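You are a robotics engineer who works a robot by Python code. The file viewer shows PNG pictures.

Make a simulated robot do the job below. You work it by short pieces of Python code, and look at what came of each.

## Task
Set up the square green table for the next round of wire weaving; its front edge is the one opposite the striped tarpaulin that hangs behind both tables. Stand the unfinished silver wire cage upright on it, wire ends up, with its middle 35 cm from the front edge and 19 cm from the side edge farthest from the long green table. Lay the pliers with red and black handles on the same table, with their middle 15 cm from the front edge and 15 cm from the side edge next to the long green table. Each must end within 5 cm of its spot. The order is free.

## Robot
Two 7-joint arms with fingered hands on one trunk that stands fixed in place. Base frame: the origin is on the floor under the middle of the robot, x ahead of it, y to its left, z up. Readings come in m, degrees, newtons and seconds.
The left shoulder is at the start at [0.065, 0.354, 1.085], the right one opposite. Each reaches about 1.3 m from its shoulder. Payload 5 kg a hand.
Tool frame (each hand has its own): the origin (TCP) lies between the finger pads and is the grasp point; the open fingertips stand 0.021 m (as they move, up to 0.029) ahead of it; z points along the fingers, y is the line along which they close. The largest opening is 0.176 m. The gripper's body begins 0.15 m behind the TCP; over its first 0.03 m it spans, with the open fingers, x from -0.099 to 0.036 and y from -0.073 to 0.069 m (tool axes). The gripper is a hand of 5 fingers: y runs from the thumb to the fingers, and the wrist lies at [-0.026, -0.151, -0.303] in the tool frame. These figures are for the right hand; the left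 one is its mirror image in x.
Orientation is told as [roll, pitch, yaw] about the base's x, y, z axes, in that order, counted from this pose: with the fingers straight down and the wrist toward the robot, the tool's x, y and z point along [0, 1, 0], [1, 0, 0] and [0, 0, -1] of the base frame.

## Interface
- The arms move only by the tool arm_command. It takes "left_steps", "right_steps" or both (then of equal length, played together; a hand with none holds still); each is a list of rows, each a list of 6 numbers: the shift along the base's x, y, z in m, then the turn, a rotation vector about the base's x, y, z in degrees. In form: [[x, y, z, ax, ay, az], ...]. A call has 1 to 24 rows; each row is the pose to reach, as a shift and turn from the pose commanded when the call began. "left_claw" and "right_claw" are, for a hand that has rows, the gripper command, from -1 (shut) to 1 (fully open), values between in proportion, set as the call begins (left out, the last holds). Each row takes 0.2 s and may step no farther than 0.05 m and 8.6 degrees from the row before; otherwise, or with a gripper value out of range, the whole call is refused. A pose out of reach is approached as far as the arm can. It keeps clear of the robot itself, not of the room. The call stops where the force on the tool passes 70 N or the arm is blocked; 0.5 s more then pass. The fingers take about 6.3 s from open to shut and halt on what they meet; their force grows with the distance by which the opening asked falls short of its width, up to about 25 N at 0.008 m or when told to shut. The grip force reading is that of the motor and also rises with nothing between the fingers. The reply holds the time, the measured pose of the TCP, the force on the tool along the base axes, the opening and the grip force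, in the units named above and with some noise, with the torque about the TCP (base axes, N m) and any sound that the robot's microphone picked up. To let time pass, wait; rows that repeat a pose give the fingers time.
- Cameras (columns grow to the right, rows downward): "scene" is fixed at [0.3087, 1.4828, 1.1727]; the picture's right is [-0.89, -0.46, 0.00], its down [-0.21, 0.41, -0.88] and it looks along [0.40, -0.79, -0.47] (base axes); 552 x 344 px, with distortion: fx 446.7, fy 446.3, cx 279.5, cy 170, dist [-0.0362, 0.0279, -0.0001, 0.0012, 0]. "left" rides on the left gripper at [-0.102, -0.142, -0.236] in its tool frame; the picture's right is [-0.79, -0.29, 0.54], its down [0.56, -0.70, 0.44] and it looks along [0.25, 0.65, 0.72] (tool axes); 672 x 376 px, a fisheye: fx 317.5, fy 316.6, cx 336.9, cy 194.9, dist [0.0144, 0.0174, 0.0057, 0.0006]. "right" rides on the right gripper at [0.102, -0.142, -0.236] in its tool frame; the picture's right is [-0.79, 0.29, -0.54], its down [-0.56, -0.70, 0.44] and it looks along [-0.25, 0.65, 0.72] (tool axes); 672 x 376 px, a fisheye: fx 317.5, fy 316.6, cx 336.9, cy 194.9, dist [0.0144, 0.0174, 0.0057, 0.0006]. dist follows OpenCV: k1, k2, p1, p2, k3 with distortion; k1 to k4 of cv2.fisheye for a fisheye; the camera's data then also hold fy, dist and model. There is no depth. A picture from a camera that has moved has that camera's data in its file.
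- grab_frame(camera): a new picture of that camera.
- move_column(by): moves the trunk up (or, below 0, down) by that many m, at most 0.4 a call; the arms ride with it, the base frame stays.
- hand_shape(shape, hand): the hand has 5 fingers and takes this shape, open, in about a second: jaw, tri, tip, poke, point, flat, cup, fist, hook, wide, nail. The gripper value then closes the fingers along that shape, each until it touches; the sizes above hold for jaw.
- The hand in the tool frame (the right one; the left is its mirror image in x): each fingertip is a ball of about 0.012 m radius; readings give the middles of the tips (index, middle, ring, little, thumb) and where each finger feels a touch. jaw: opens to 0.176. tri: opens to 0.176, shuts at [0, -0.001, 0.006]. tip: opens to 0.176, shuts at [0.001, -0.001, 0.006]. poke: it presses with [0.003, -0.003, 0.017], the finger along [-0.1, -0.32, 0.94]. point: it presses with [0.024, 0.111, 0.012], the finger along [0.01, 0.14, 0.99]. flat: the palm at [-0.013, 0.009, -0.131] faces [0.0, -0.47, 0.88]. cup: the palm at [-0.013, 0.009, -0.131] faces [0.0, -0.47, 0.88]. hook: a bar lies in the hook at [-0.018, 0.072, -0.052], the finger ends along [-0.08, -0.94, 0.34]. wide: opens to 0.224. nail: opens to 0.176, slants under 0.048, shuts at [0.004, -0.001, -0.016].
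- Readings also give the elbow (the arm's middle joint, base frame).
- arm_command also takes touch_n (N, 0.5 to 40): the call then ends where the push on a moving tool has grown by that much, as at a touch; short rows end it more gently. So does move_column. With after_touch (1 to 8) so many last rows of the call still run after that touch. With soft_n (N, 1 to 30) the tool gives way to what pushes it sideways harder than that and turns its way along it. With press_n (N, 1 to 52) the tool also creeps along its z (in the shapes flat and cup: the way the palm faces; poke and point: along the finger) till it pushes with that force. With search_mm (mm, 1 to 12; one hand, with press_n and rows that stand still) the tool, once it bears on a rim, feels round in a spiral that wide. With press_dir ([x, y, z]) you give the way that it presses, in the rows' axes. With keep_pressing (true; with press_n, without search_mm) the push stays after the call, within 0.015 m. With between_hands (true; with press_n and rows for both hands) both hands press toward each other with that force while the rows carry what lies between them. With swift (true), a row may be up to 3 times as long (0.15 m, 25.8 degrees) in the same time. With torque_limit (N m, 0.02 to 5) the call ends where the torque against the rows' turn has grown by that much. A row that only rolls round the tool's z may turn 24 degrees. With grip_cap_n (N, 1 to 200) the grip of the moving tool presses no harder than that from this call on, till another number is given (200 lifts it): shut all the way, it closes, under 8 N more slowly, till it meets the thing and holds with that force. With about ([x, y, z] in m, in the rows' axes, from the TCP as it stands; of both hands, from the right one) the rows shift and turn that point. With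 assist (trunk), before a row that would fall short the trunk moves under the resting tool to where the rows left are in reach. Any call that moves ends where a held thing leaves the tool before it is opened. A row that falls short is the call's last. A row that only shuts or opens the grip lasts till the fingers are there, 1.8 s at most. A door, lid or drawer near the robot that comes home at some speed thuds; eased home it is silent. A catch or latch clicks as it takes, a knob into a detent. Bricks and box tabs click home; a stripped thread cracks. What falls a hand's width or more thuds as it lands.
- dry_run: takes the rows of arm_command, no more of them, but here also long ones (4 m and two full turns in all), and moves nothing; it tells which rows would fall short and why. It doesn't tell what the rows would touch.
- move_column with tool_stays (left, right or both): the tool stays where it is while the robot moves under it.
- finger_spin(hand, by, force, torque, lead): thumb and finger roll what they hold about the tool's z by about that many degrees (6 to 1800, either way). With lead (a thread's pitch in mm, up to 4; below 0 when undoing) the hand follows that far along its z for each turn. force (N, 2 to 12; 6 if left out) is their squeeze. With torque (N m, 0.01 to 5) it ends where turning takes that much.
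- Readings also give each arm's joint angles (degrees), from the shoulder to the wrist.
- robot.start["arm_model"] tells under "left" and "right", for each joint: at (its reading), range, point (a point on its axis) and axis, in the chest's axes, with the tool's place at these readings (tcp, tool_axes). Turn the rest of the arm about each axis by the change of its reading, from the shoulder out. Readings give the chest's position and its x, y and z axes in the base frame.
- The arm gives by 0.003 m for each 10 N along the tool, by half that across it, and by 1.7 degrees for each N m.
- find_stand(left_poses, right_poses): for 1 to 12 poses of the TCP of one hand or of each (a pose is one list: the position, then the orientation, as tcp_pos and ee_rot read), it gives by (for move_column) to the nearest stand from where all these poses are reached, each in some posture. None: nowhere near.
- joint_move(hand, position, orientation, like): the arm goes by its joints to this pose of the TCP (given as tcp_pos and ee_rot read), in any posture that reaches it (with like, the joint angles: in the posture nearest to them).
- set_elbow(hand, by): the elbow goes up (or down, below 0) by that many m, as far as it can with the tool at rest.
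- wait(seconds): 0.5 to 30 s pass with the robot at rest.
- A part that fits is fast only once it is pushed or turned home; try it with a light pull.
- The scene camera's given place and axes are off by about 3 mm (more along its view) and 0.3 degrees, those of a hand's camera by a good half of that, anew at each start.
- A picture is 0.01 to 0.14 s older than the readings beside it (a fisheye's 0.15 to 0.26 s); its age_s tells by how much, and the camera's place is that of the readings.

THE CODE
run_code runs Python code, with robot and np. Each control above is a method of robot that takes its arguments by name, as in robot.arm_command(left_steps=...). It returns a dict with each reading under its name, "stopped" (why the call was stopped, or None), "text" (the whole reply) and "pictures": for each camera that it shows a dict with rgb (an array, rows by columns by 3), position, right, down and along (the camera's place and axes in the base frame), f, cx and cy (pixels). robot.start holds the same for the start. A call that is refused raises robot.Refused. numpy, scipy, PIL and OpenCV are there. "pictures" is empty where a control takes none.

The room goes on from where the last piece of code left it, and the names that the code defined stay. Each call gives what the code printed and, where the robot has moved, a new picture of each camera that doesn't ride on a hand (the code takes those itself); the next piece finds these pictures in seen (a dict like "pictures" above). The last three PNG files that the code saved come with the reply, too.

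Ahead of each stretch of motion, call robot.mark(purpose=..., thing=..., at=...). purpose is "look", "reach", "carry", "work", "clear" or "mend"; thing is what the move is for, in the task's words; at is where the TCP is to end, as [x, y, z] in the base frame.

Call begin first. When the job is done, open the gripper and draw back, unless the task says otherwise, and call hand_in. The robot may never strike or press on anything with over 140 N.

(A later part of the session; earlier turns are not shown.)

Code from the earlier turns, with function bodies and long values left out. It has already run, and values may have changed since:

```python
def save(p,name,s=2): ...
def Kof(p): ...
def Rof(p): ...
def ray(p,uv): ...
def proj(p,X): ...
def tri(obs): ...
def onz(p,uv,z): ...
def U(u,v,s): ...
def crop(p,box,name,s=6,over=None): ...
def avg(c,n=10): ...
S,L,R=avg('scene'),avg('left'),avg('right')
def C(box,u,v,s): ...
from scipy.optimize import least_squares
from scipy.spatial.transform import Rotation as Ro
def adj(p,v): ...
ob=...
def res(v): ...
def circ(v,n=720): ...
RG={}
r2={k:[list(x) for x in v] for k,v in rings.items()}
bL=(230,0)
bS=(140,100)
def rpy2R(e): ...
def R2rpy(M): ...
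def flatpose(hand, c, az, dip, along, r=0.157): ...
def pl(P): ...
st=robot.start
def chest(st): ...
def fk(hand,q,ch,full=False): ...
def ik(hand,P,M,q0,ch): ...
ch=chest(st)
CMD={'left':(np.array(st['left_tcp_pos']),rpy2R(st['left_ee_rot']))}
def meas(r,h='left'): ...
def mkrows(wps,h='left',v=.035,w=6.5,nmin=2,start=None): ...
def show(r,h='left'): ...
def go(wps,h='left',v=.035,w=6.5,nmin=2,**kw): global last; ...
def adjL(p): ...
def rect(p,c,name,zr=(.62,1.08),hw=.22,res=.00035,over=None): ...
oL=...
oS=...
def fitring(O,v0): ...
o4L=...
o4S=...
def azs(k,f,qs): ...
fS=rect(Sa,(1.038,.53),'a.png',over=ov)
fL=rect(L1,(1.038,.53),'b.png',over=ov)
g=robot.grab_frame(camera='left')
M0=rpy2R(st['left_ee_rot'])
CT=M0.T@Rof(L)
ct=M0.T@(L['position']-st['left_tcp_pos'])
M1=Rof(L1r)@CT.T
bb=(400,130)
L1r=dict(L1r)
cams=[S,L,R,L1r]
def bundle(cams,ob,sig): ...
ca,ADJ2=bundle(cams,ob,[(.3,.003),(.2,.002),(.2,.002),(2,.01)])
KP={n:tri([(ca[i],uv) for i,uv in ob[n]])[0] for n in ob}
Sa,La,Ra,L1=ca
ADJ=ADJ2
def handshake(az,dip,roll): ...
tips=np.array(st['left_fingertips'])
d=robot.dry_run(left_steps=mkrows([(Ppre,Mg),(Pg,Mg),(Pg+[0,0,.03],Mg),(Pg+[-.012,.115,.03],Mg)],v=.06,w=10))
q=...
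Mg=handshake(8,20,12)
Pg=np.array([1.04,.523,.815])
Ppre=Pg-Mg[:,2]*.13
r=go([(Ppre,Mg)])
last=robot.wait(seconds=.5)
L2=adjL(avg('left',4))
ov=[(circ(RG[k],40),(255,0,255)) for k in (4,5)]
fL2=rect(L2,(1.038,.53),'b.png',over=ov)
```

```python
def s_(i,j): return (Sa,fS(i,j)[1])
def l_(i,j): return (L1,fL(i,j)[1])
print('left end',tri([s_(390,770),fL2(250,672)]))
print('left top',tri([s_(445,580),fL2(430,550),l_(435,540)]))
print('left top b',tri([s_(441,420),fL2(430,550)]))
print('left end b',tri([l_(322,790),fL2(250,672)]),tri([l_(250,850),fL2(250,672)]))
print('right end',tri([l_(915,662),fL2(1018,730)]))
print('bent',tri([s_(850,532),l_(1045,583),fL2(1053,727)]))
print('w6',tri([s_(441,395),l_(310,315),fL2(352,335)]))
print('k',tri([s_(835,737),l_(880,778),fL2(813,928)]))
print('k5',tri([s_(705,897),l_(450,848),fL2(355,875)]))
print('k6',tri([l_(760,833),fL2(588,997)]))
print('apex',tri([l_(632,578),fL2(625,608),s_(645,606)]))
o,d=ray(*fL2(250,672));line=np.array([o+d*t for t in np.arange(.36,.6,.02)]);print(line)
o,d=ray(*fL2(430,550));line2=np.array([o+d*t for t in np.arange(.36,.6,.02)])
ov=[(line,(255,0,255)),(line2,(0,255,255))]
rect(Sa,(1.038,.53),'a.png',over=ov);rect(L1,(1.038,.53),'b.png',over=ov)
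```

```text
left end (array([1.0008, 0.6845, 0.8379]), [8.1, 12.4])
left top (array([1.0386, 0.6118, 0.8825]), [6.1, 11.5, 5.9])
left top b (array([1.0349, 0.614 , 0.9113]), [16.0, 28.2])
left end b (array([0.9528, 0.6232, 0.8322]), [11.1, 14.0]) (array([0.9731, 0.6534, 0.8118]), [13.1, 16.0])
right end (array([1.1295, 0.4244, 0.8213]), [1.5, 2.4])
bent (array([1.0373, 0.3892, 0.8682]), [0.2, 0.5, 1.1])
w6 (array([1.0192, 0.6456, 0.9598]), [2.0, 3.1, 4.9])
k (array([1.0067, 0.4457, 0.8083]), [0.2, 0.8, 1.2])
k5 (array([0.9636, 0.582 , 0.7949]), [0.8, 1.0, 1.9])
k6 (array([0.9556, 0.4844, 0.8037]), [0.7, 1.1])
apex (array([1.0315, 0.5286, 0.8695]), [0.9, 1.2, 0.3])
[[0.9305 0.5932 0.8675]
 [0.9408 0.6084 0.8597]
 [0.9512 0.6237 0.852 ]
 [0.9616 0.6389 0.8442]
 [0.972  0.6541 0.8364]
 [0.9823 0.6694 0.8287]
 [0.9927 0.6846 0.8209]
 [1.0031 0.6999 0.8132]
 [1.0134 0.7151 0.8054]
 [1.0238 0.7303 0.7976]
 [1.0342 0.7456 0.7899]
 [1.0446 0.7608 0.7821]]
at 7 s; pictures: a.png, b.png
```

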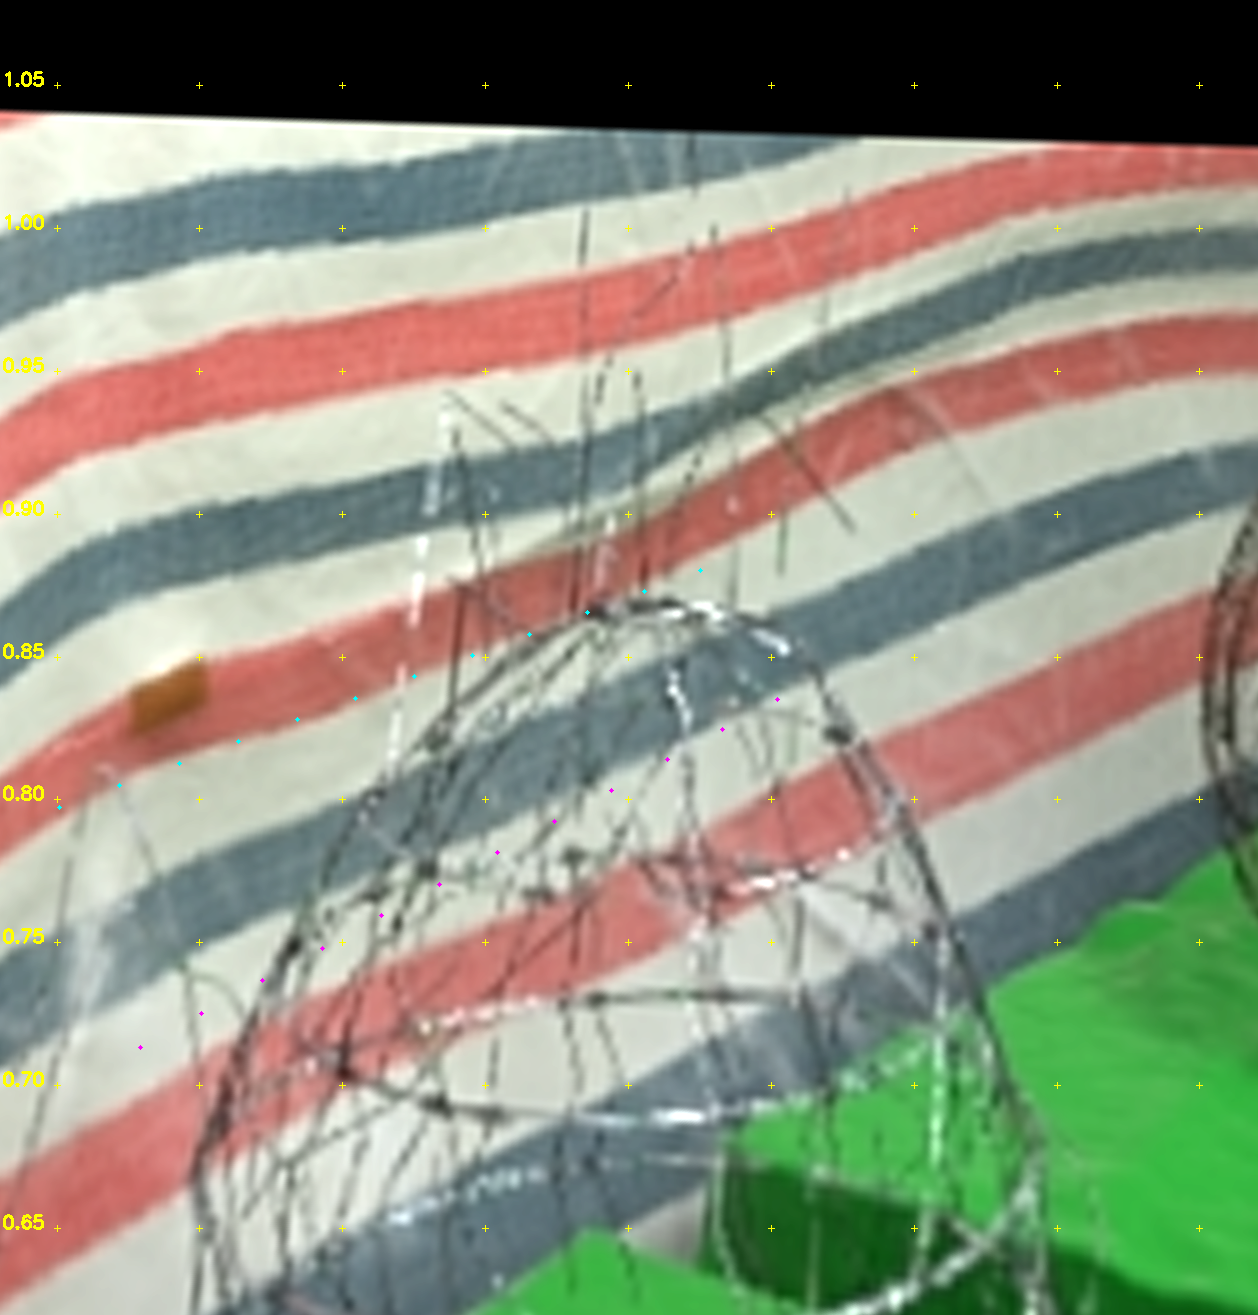

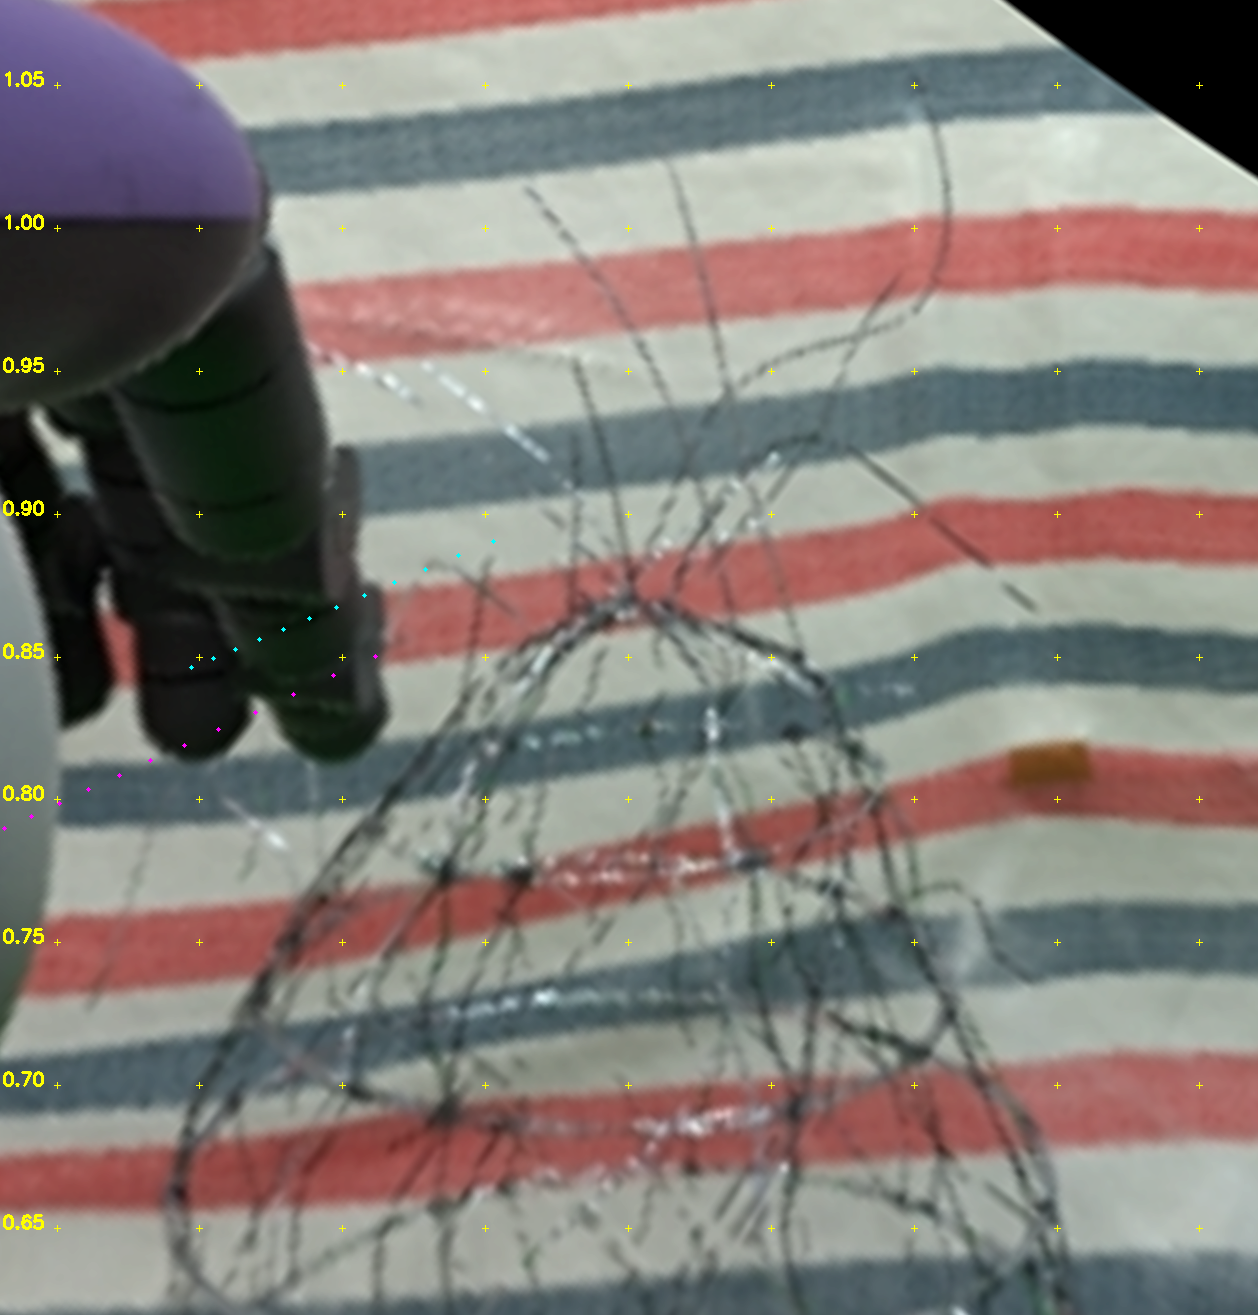

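```python
fLa=rect(La,(1.0,.65),'a.png',zr=(.66,.92),hw=.16,res=.00025,over=ov)
fSb=rect(Sa,(1.0,.65),'b.png',zr=(.72,.98),hw=.14,res=.00025,over=ov)
fL2b=rect(L2,(1.0,.65),'c.png',zr=(.72,.98),hw=.14,res=.00025)
```

```text
at 7 s; pictures: a.png, b.png, c.png
```

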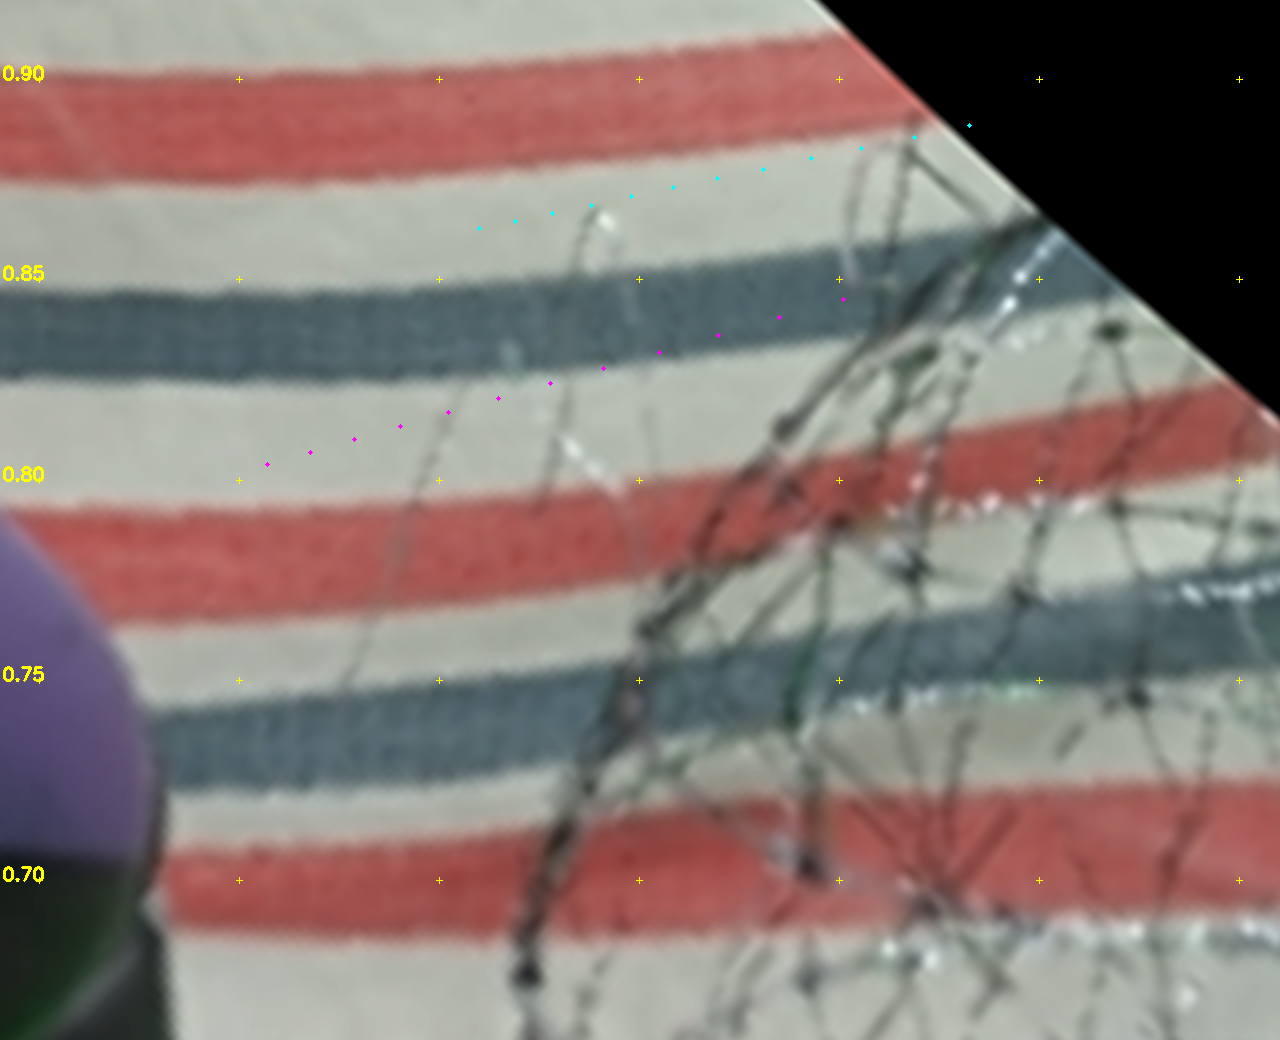

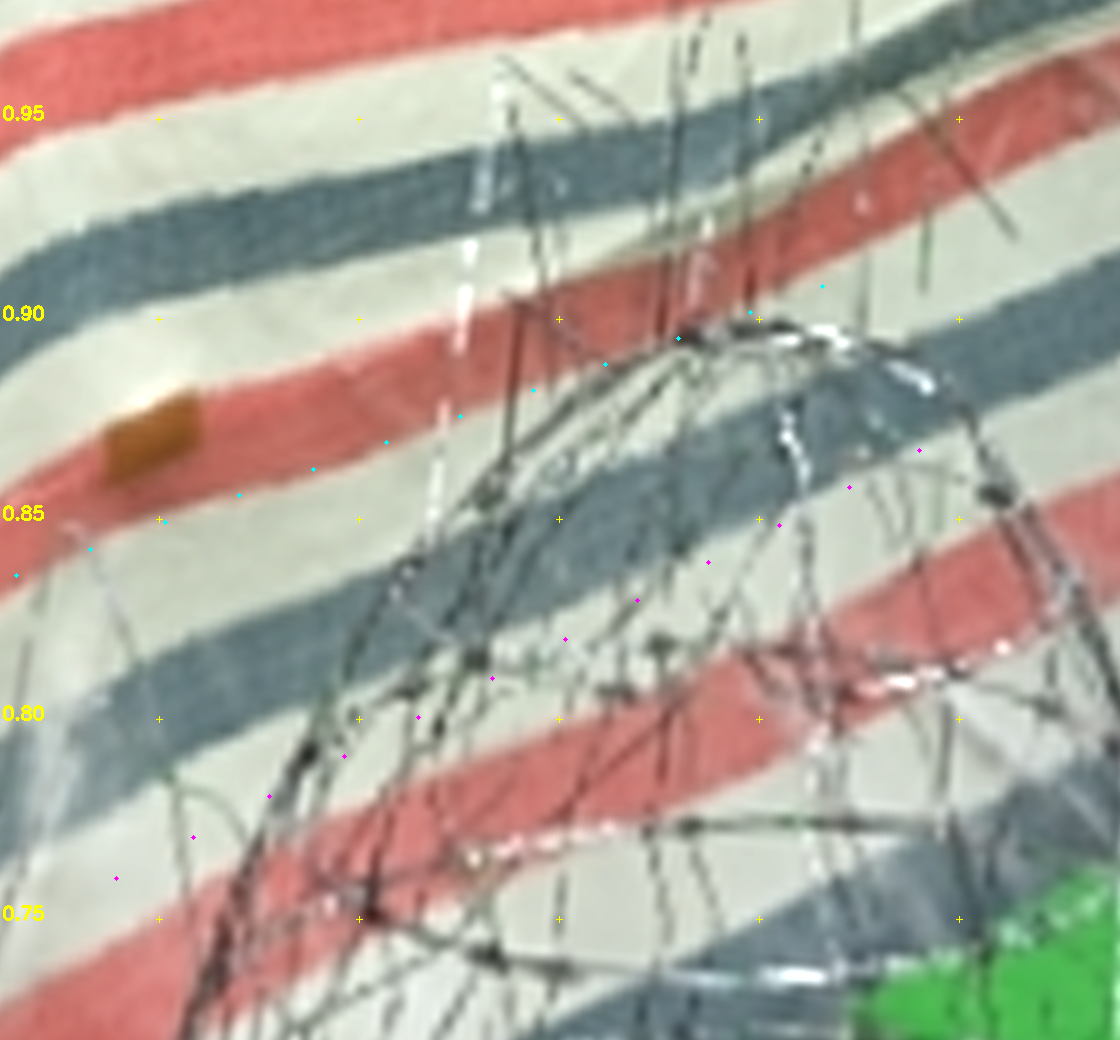

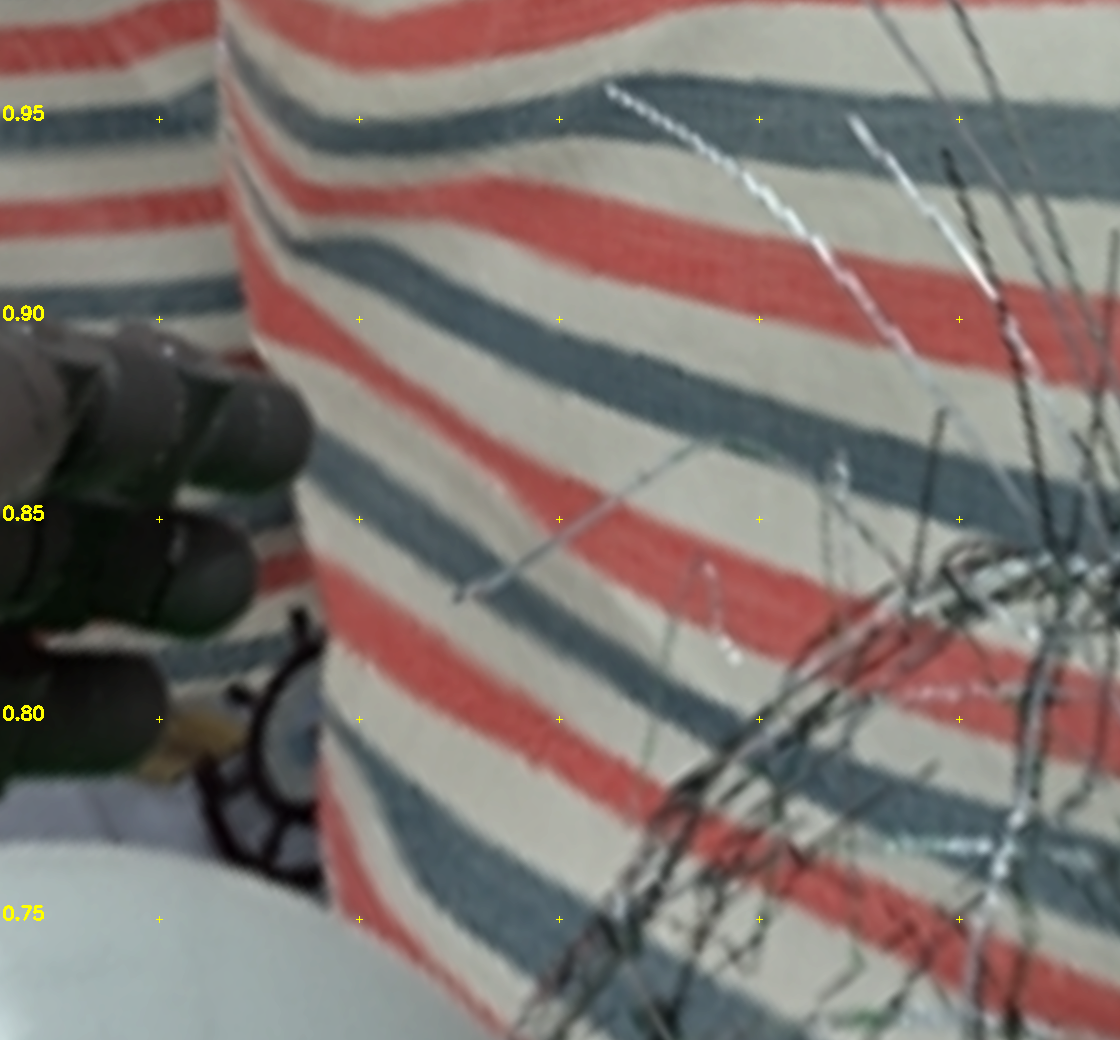

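```python
def gohold(wps,hold=1,h='left',v=.035,w=6.5,nmin=2,**kw):
    global last
    rows=mkrows(wps,h,v,w,nmin);rows+=[rows[-1]]*hold
    r=robot.arm_command(**{h+'_steps':rows},**kw);last=r
    CMD[h]=(np.array(wps[-1][0],float),wps[-1][1])
    if r['stopped'] or np.linalg.norm(meas(r,h)[0]-CMD[h][0])>.006: CMD[h]=meas(r,h);print('RESYNC')
    show(r,h);return r
r=gohold([(Pg-Mg[:,2]*.068,Mg)],v=.016)
L3=adjL(avg('left',4));S3=adj(avg('scene',4),ADJ[0])
o,d=ray(*fL2(250,672));line=np.array([o+d*t for t in np.arange(.32,.6,.02)])
ov=[(line,(255,0,255)),(line2,(0,255,255)),(circ(RG[5],40),(255,255,0))]
save(L3,'a.png',2)
fL3=rect(L3,(1.02,.58),'b.png',zr=(.70,1.0),hw=.18,res=.0003,over=ov)
```

```text
t: 9.2
left_tcp_pos: [0.9741, 0.5133, 0.8392]
left_ee_rot: [-69.6, -11.3, 93.8]
left_contact_force: [0.1, 0.1, 0.0]
left_moment: [0.01, 0.05, -0.03]
left_width: 0.2239
left_grip_force: 0.1
left_shape: wide
left_fingertips: [[-0.0111, 0.1241, -0.0123], [0.0195, 0.1249, -0.0104], [0.0478, 0.1251, -0.0169], [0.0751, 0.1204, -0.05], [0.0003, -0.1266, -0.0107]]
left_joint angles: [35.9, 13.7, -14.9, 105.1, -46.1, -76.0, 119.4]
left_elbow: [0.3095, 0.4631, 0.6595]
left joints allow a turn about the tool's z of: [360.0, -150.0]
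trunk travel left (down, up): [-0.246, 0.555]
chest position: [0.0608, 0.0004, 1.0859]
chest axes: [[0.9809, -0.0001, -0.1944], [0.0001, 1.0, 0.0], [0.1944, 0.0, 0.9809]]
stopped None
at 9 s; pictures: scene, a.png, b.png
```

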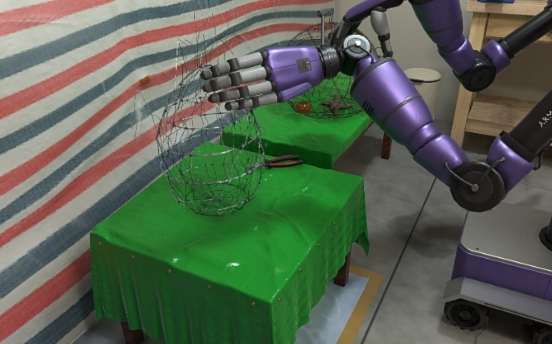

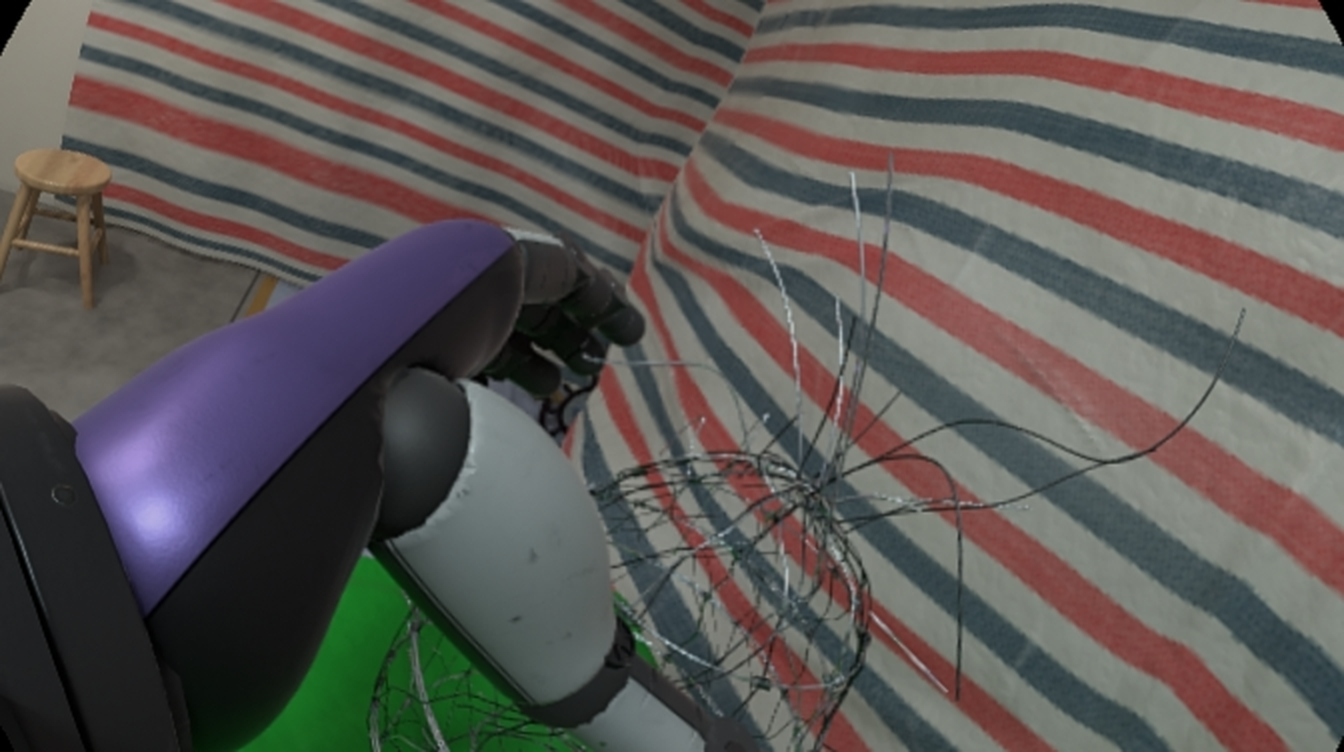

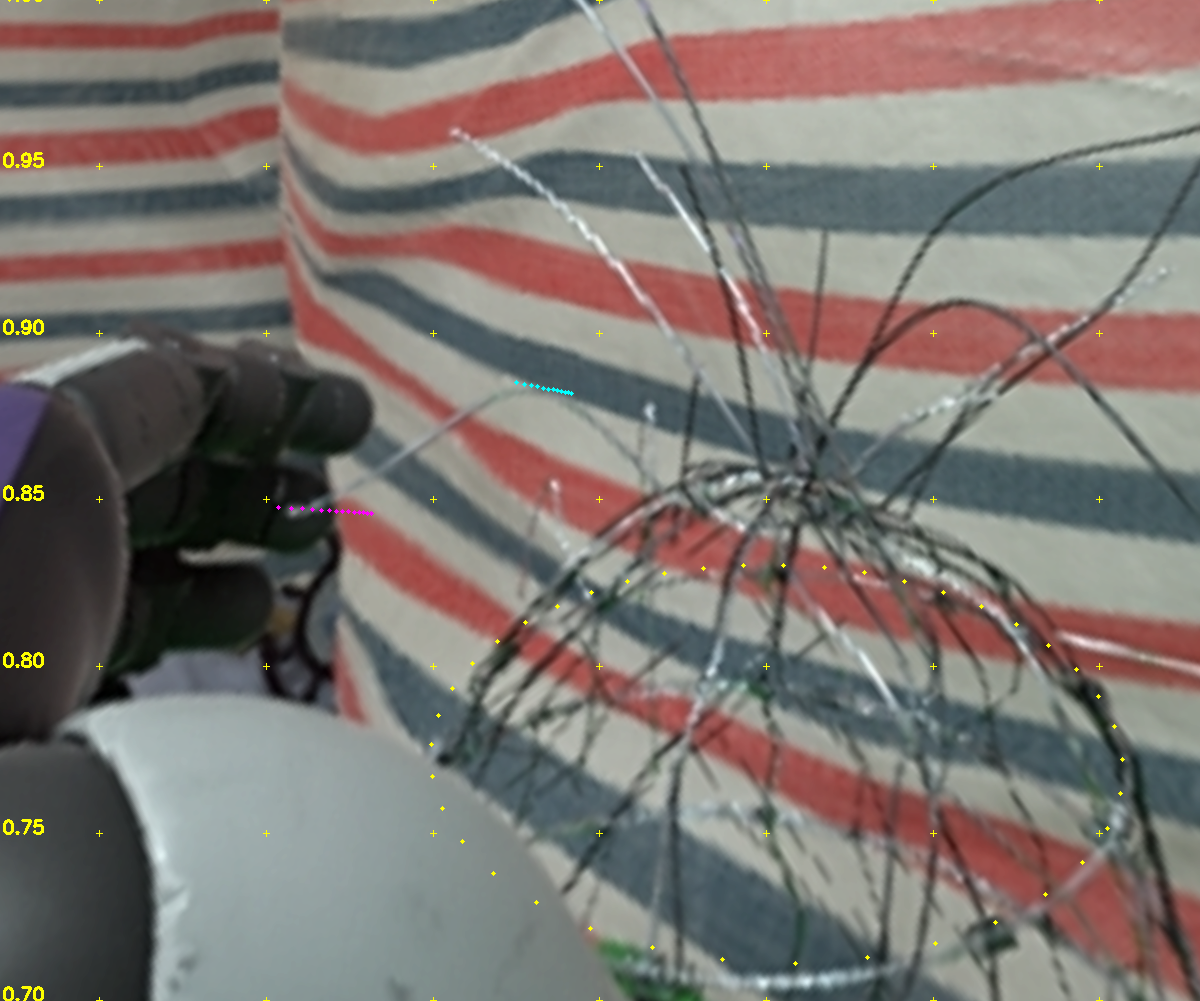

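```python
We,e=tri([fL2(250,672),fL3(290,514),fLa(850,290)]);print(We,e,tri([fL2(250,672),fL3(290,514)]))
P,M=meas(last)
tipsW=np.array(last['left_fingertips'])
mcp=np.array([(-.011,.09,-.105),(.019,.095,-.103),(.048,.088,-.107),(.075,.072,-.116)])
edge=np.array([[x,.009+.88*s+.47*.015,-.131+.47*s-.88*.015] for x in(-.036,.099) for s in np.arange(-.06,.1,.02)])
ov=[(P+tipsW@M.T,(255,255,0)),(P+mcp@M.T,(255,0,0)),(P+edge@M.T,(0,255,255)),([We],(255,0,255))]
crop(S3,(170,20,380,130),'a.png',7,ov)
crop(L3,(100,80,420,376),'b.png',4,ov)
def cage_sd(X):
    zs=[RG[k][2] for k in range(6)]+[.85,.872];rs=[RG[k][3] for k in range(6)]+[.058,.005];ys=[RG[k][1] for k in range(6)]+[.524,.529]
    t=np.linspace(0,2*np.pi,120);Z=np.arange(.66,.873,.004)
    G=np.array([[1.037+np.interp(z,zs,rs)*np.cos(a),np.interp(z,zs,ys)+np.interp(z,zs,rs)*np.sin(a),z] for z in Z for a in t])
    from scipy.spatial import cKDTree
    T=cKDTree(G)
    def f(X):
        d=T.query(X)[0];ins=(np.hypot(X[:,0]-1.037,X[:,1]-np.interp(X[:,2],zs,ys))<np.interp(X[:,2],zs,rs))&(X[:,2]<.872);return np.where(ins,-d,d)
    return f
sd=cage_sd(None)
palm=np.array([[x,.009+.88*s,-.131+.47*s] for x in np.linspace(-.025,.085,6) for s in np.arange(-.04,.08,.02)])
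for az,dip,roll,z in [(8,20,12,.815),(8,8,9,.808),(8,5,6,.805),(8,4,12,.81),(8,0,12,.812),(0,5,12,.812),(-8,5,12,.812),(-8,8,12,.81)]:
    Mm=handshake(az,dip,roll);Pp=np.array([1.037,.531,z])+Mm[:,2]*.006-Mm[:,1]*.003
    print(az,dip,roll,z,'wire',(We-Pp)@Mm,'tips',(sd(Pp+tipsW@Mm.T)-.012).round(3),'z',(Pp+tipsW@Mm.T)[:,2].round(3),'palm',sd(Pp+palm@Mm.T).min().round(3))
```

```text
[0.9273 0.5908 0.8692] [1.2, 1.8, 0.8] (array([0.9196, 0.5772, 0.8749]), [0.6, 0.7])
8 20 12 0.815 wire [-0.0008  0.0793 -0.1188] tips [0.038 0.026 0.019 0.023 0.018] z [0.851 0.822 0.799 0.784 0.791] palm 0.031
8 8 9 0.808 wire [-0.0344  0.0838 -0.1139] tips [0.032 0.019 0.009 0.005 0.018] z [0.838 0.808 0.782 0.759 0.788] palm 0.006
8 5 6 0.805 wire [-0.0472  0.0828 -0.1116] tips [ 0.027  0.013  0.002 -0.004  0.02 ] z [0.829 0.799 0.771 0.747 0.792] palm -0.004
8 4 12 0.81 wire [-0.0355  0.0867 -0.1102] tips [0.035 0.023 0.014 0.009 0.015] z [0.846 0.817 0.789 0.764 0.783] palm 0.003
8 0 12 0.812 wire [-0.0405  0.0877 -0.1063] tips [0.036 0.024 0.015 0.007 0.015] z [0.848 0.818 0.791 0.763 0.785] palm -0.005
0 5 12 0.812 wire [-0.034   0.0713 -0.1203] tips [0.037 0.024 0.015 0.01  0.016] z [0.848 0.819 0.792 0.767 0.785] palm 0.005
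-8 5 12 0.812 wire [-0.0367  0.0557 -0.1275] tips [0.037 0.024 0.015 0.01  0.016] z [0.848 0.819 0.792 0.767 0.785] palm 0.004
-8 8 12 0.81 wire [-0.0323  0.0548 -0.1301] tips [0.035 0.023 0.015 0.011 0.015] z [0.847 0.817 0.79  0.768 0.784] palm 0.008
at 9 s; pictures: a.png, b.png
```

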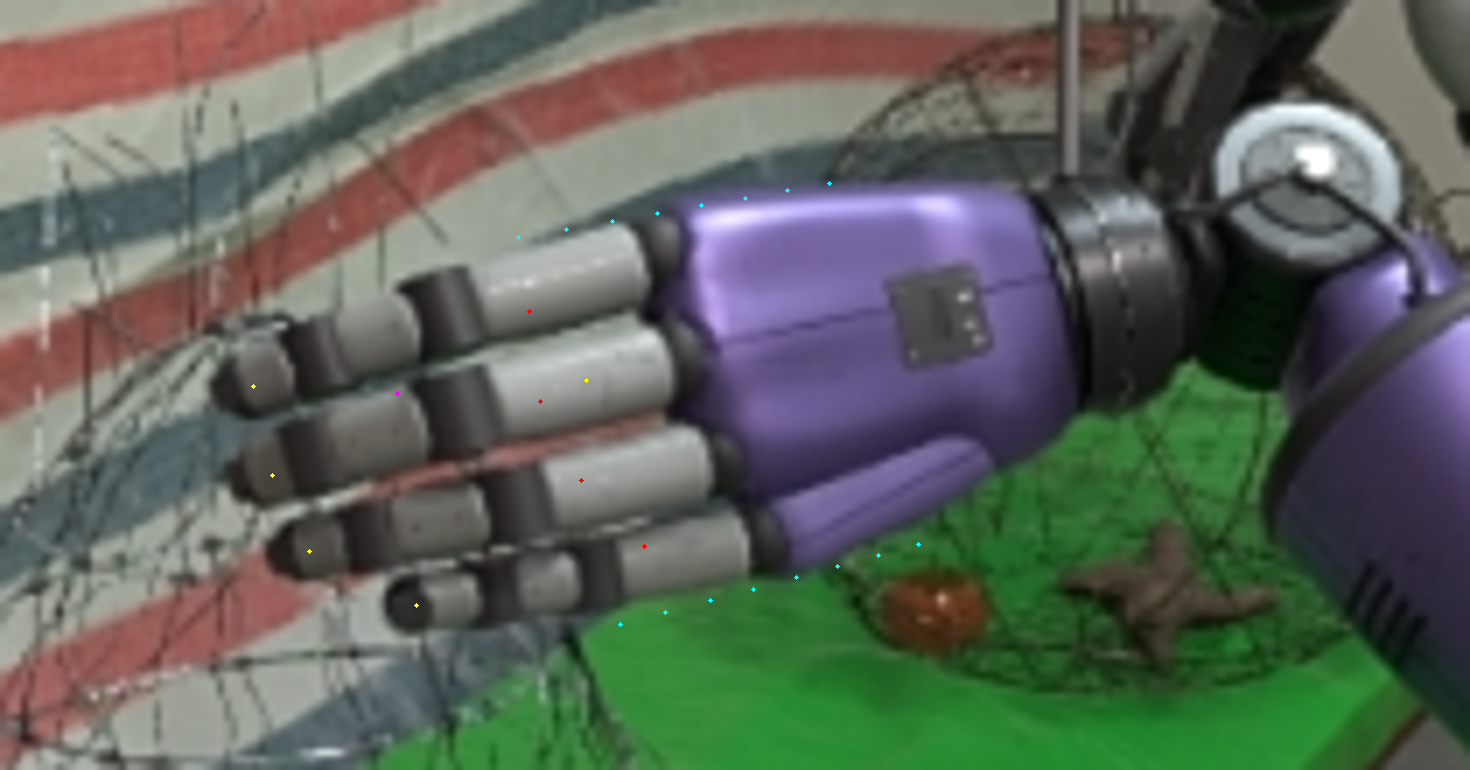

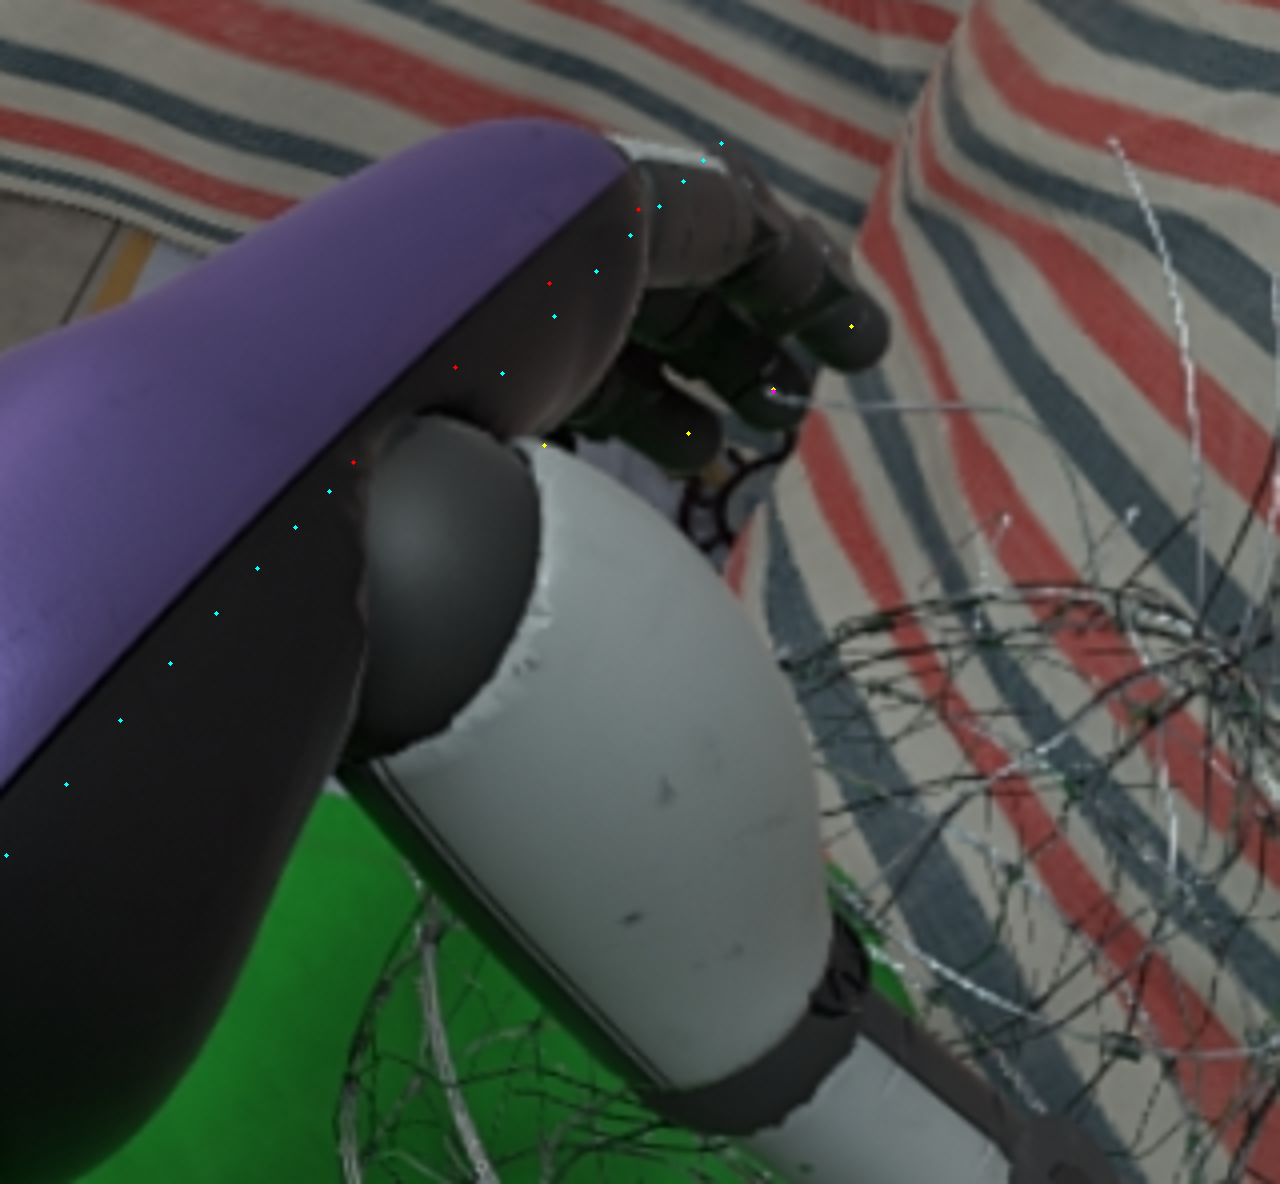

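```python
Mg=handshake(2,6,11);Pg=np.array([1.037,.531,.810])+Mg[:,2]*.007-Mg[:,1]*.004
Pm=(CMD['left'][0]+Pg)/2+[0,0,-.005]
r=gohold([(Pm,handshake(4,10,11)),(Pg,Mg)],v=.008,w=2.2)
L4=adjL(avg('left',4));S4=adj(avg('scene',4),ADJ[0])
ov=[(circ(RG[k],40),(255,255,0)) for k in (0,2,3)]+[([KP['bent'],KP['w1'],KP['w3'],KP['k'],We],(255,0,255))]
crop(S4,(130,0,340,230),'a.png',5,ov);crop(L4,(150,0,672,376),'b.png',3,ov)
```

```text
t: 11.8
left_tcp_pos: [1.0409, 0.5253, 0.8084]
left_ee_rot: [-83.8, -11.2, 90.8]
left_contact_force: [-0.8, -0.1, 0.0]
left_moment: [0.02, 0.04, -0.03]
left_width: 0.2236
left_grip_force: 0.0
left_shape: wide
left_fingertips: [[-0.0108, 0.124, -0.0103], [0.0195, 0.1249, -0.0104], [0.0478, 0.1251, -0.0169], [0.0751, 0.1204, -0.05], [0.0003, -0.1266, -0.0107]]
left_joint angles: [35.2, 15.9, -15.2, 91.5, -56.0, -56.1, 143.7]
left_elbow: [0.2987, 0.485, 0.6609]
left joints allow a turn about the tool's z of: [210.0, -230.0]
trunk travel left (down, up): [-0.246, 0.555]
chest position: [0.0608, 0.0005, 1.0862]
chest axes: [[0.981, -0.0001, -0.1942], [0.0001, 1.0, -0.0001], [0.1942, 0.0001, 0.981]]
stopped None
at 12 s; pictures: scene, a.png, b.png
```

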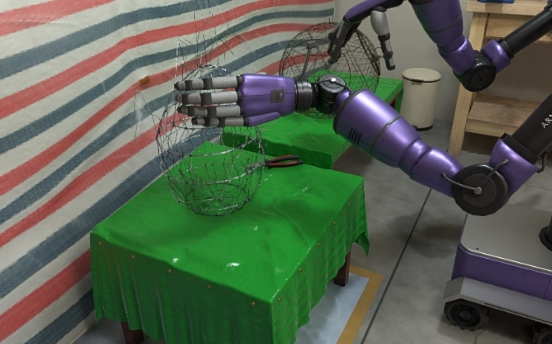

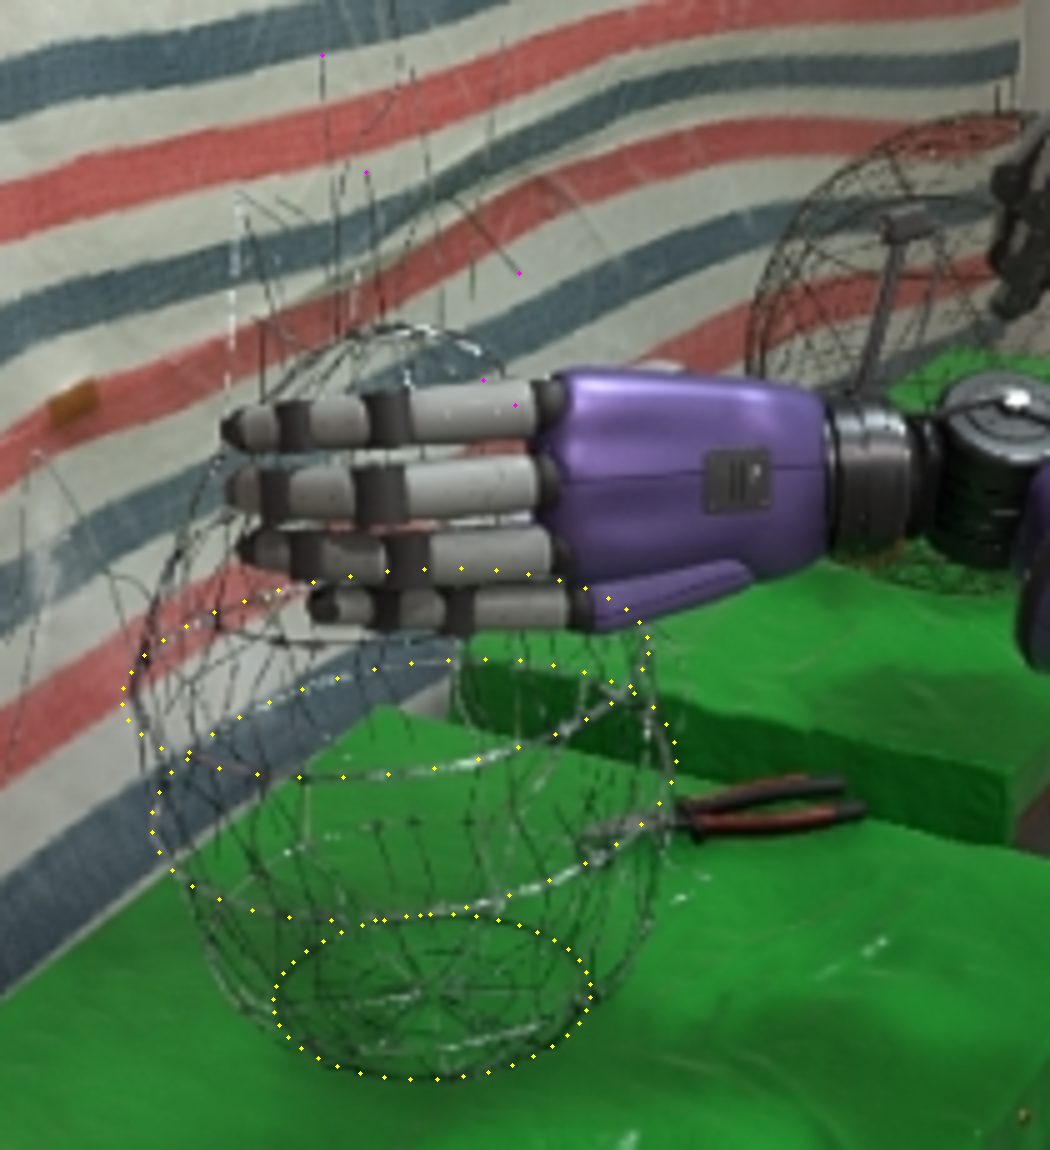

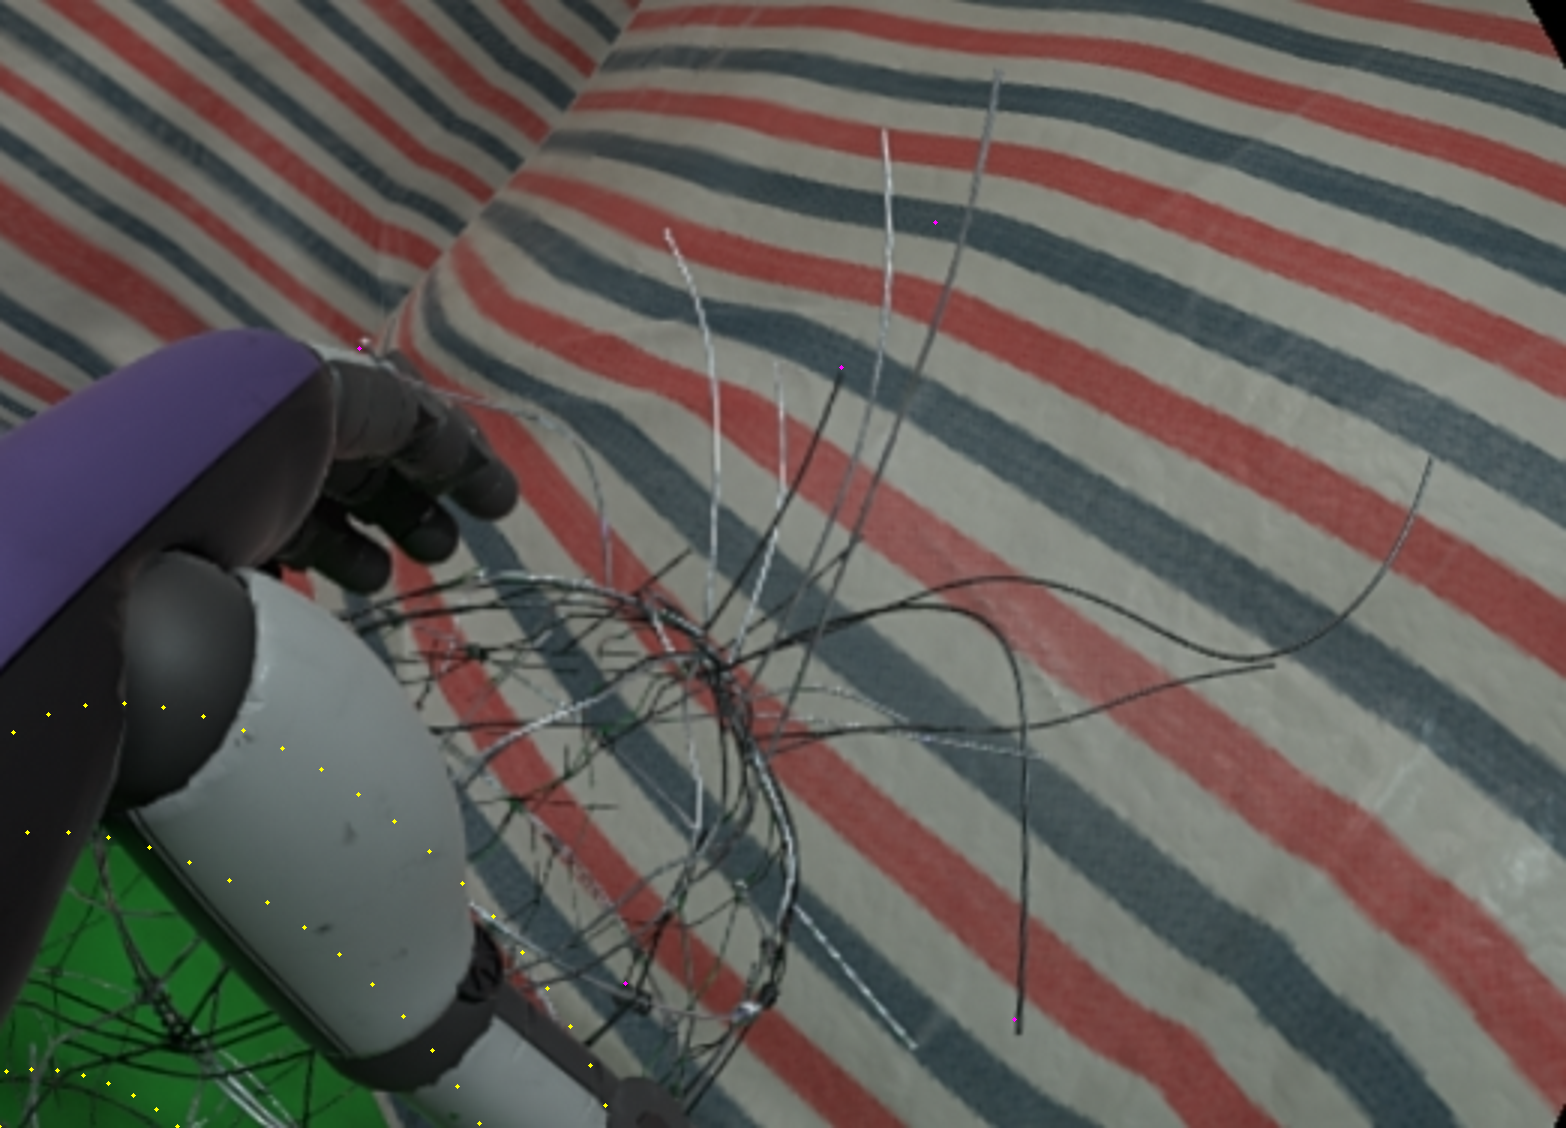

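```python
Z=[[0]*6]
last=robot.arm_command(left_steps=Z*3,left_claw=0.1,grip_cap_n=15);show(last)
def pics(shift=(0,0,0)):
    global Ln,Sn
    Ln=adjL(avg('left',3));Sn=adj(avg('scene',4),ADJ[0]);sh=np.array(shift)
    ov=[(circ(RG[k],40)+sh,(255,255,0)) for k in (0,2,3)]+[(np.array([KP['bent'],KP['w3'],KP['k'],We])+sh,(255,0,255))]
    crop(Sn,(100,0,340,260),'a.png',5,ov);crop(Ln,(150,0,672,376),'b.png',3,ov[-1:])
pics()
```

```text
t: 14.1
left_tcp_pos: [1.041, 0.5253, 0.8118]
left_ee_rot: [-83.5, -11.4, 90.8]
left_contact_force: [-0.4, -1.1, 4.3]
left_mean force: [-0.96, -0.02, 1.95]
left_moment: [0.06, 0.19, 0.02]
left_width: 0.1782
left_grip_force: 14.9
left_shape: wide
left_fingertips: [[-0.0099, 0.0732, 0.0079], [0.0189, 0.0827, 0.0065], [0.0481, 0.0914, 0.0], [0.0751, 0.0982, -0.0325], [-0.0034, -0.1097, -0.0038]]
left_touch: [[-0.0051, 0.0635, 0.0084], [0.0268, 0.0821, 0.0169], [0.0521, 0.0913, -0.0033], [0.0768, 0.0953, -0.0257], [0.0094, -0.0921, -0.0378]]
left_joint angles: [35.3, 16.0, -15.2, 91.6, -55.8, -56.3, 143.1]
left_elbow: [0.3009, 0.4851, 0.6626]
left joints allow a turn about the tool's z of: [210.0, -230.0]
trunk travel left (down, up): [-0.246, 0.555]
chest position: [0.0606, 0.0003, 1.0862]
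chest axes: [[0.981, 0.0, -0.194], [0.0, 1.0, 0.0001], [0.194, -0.0001, 0.981]]
stopped None
at 14 s; pictures: scene, a.png, b.png
```

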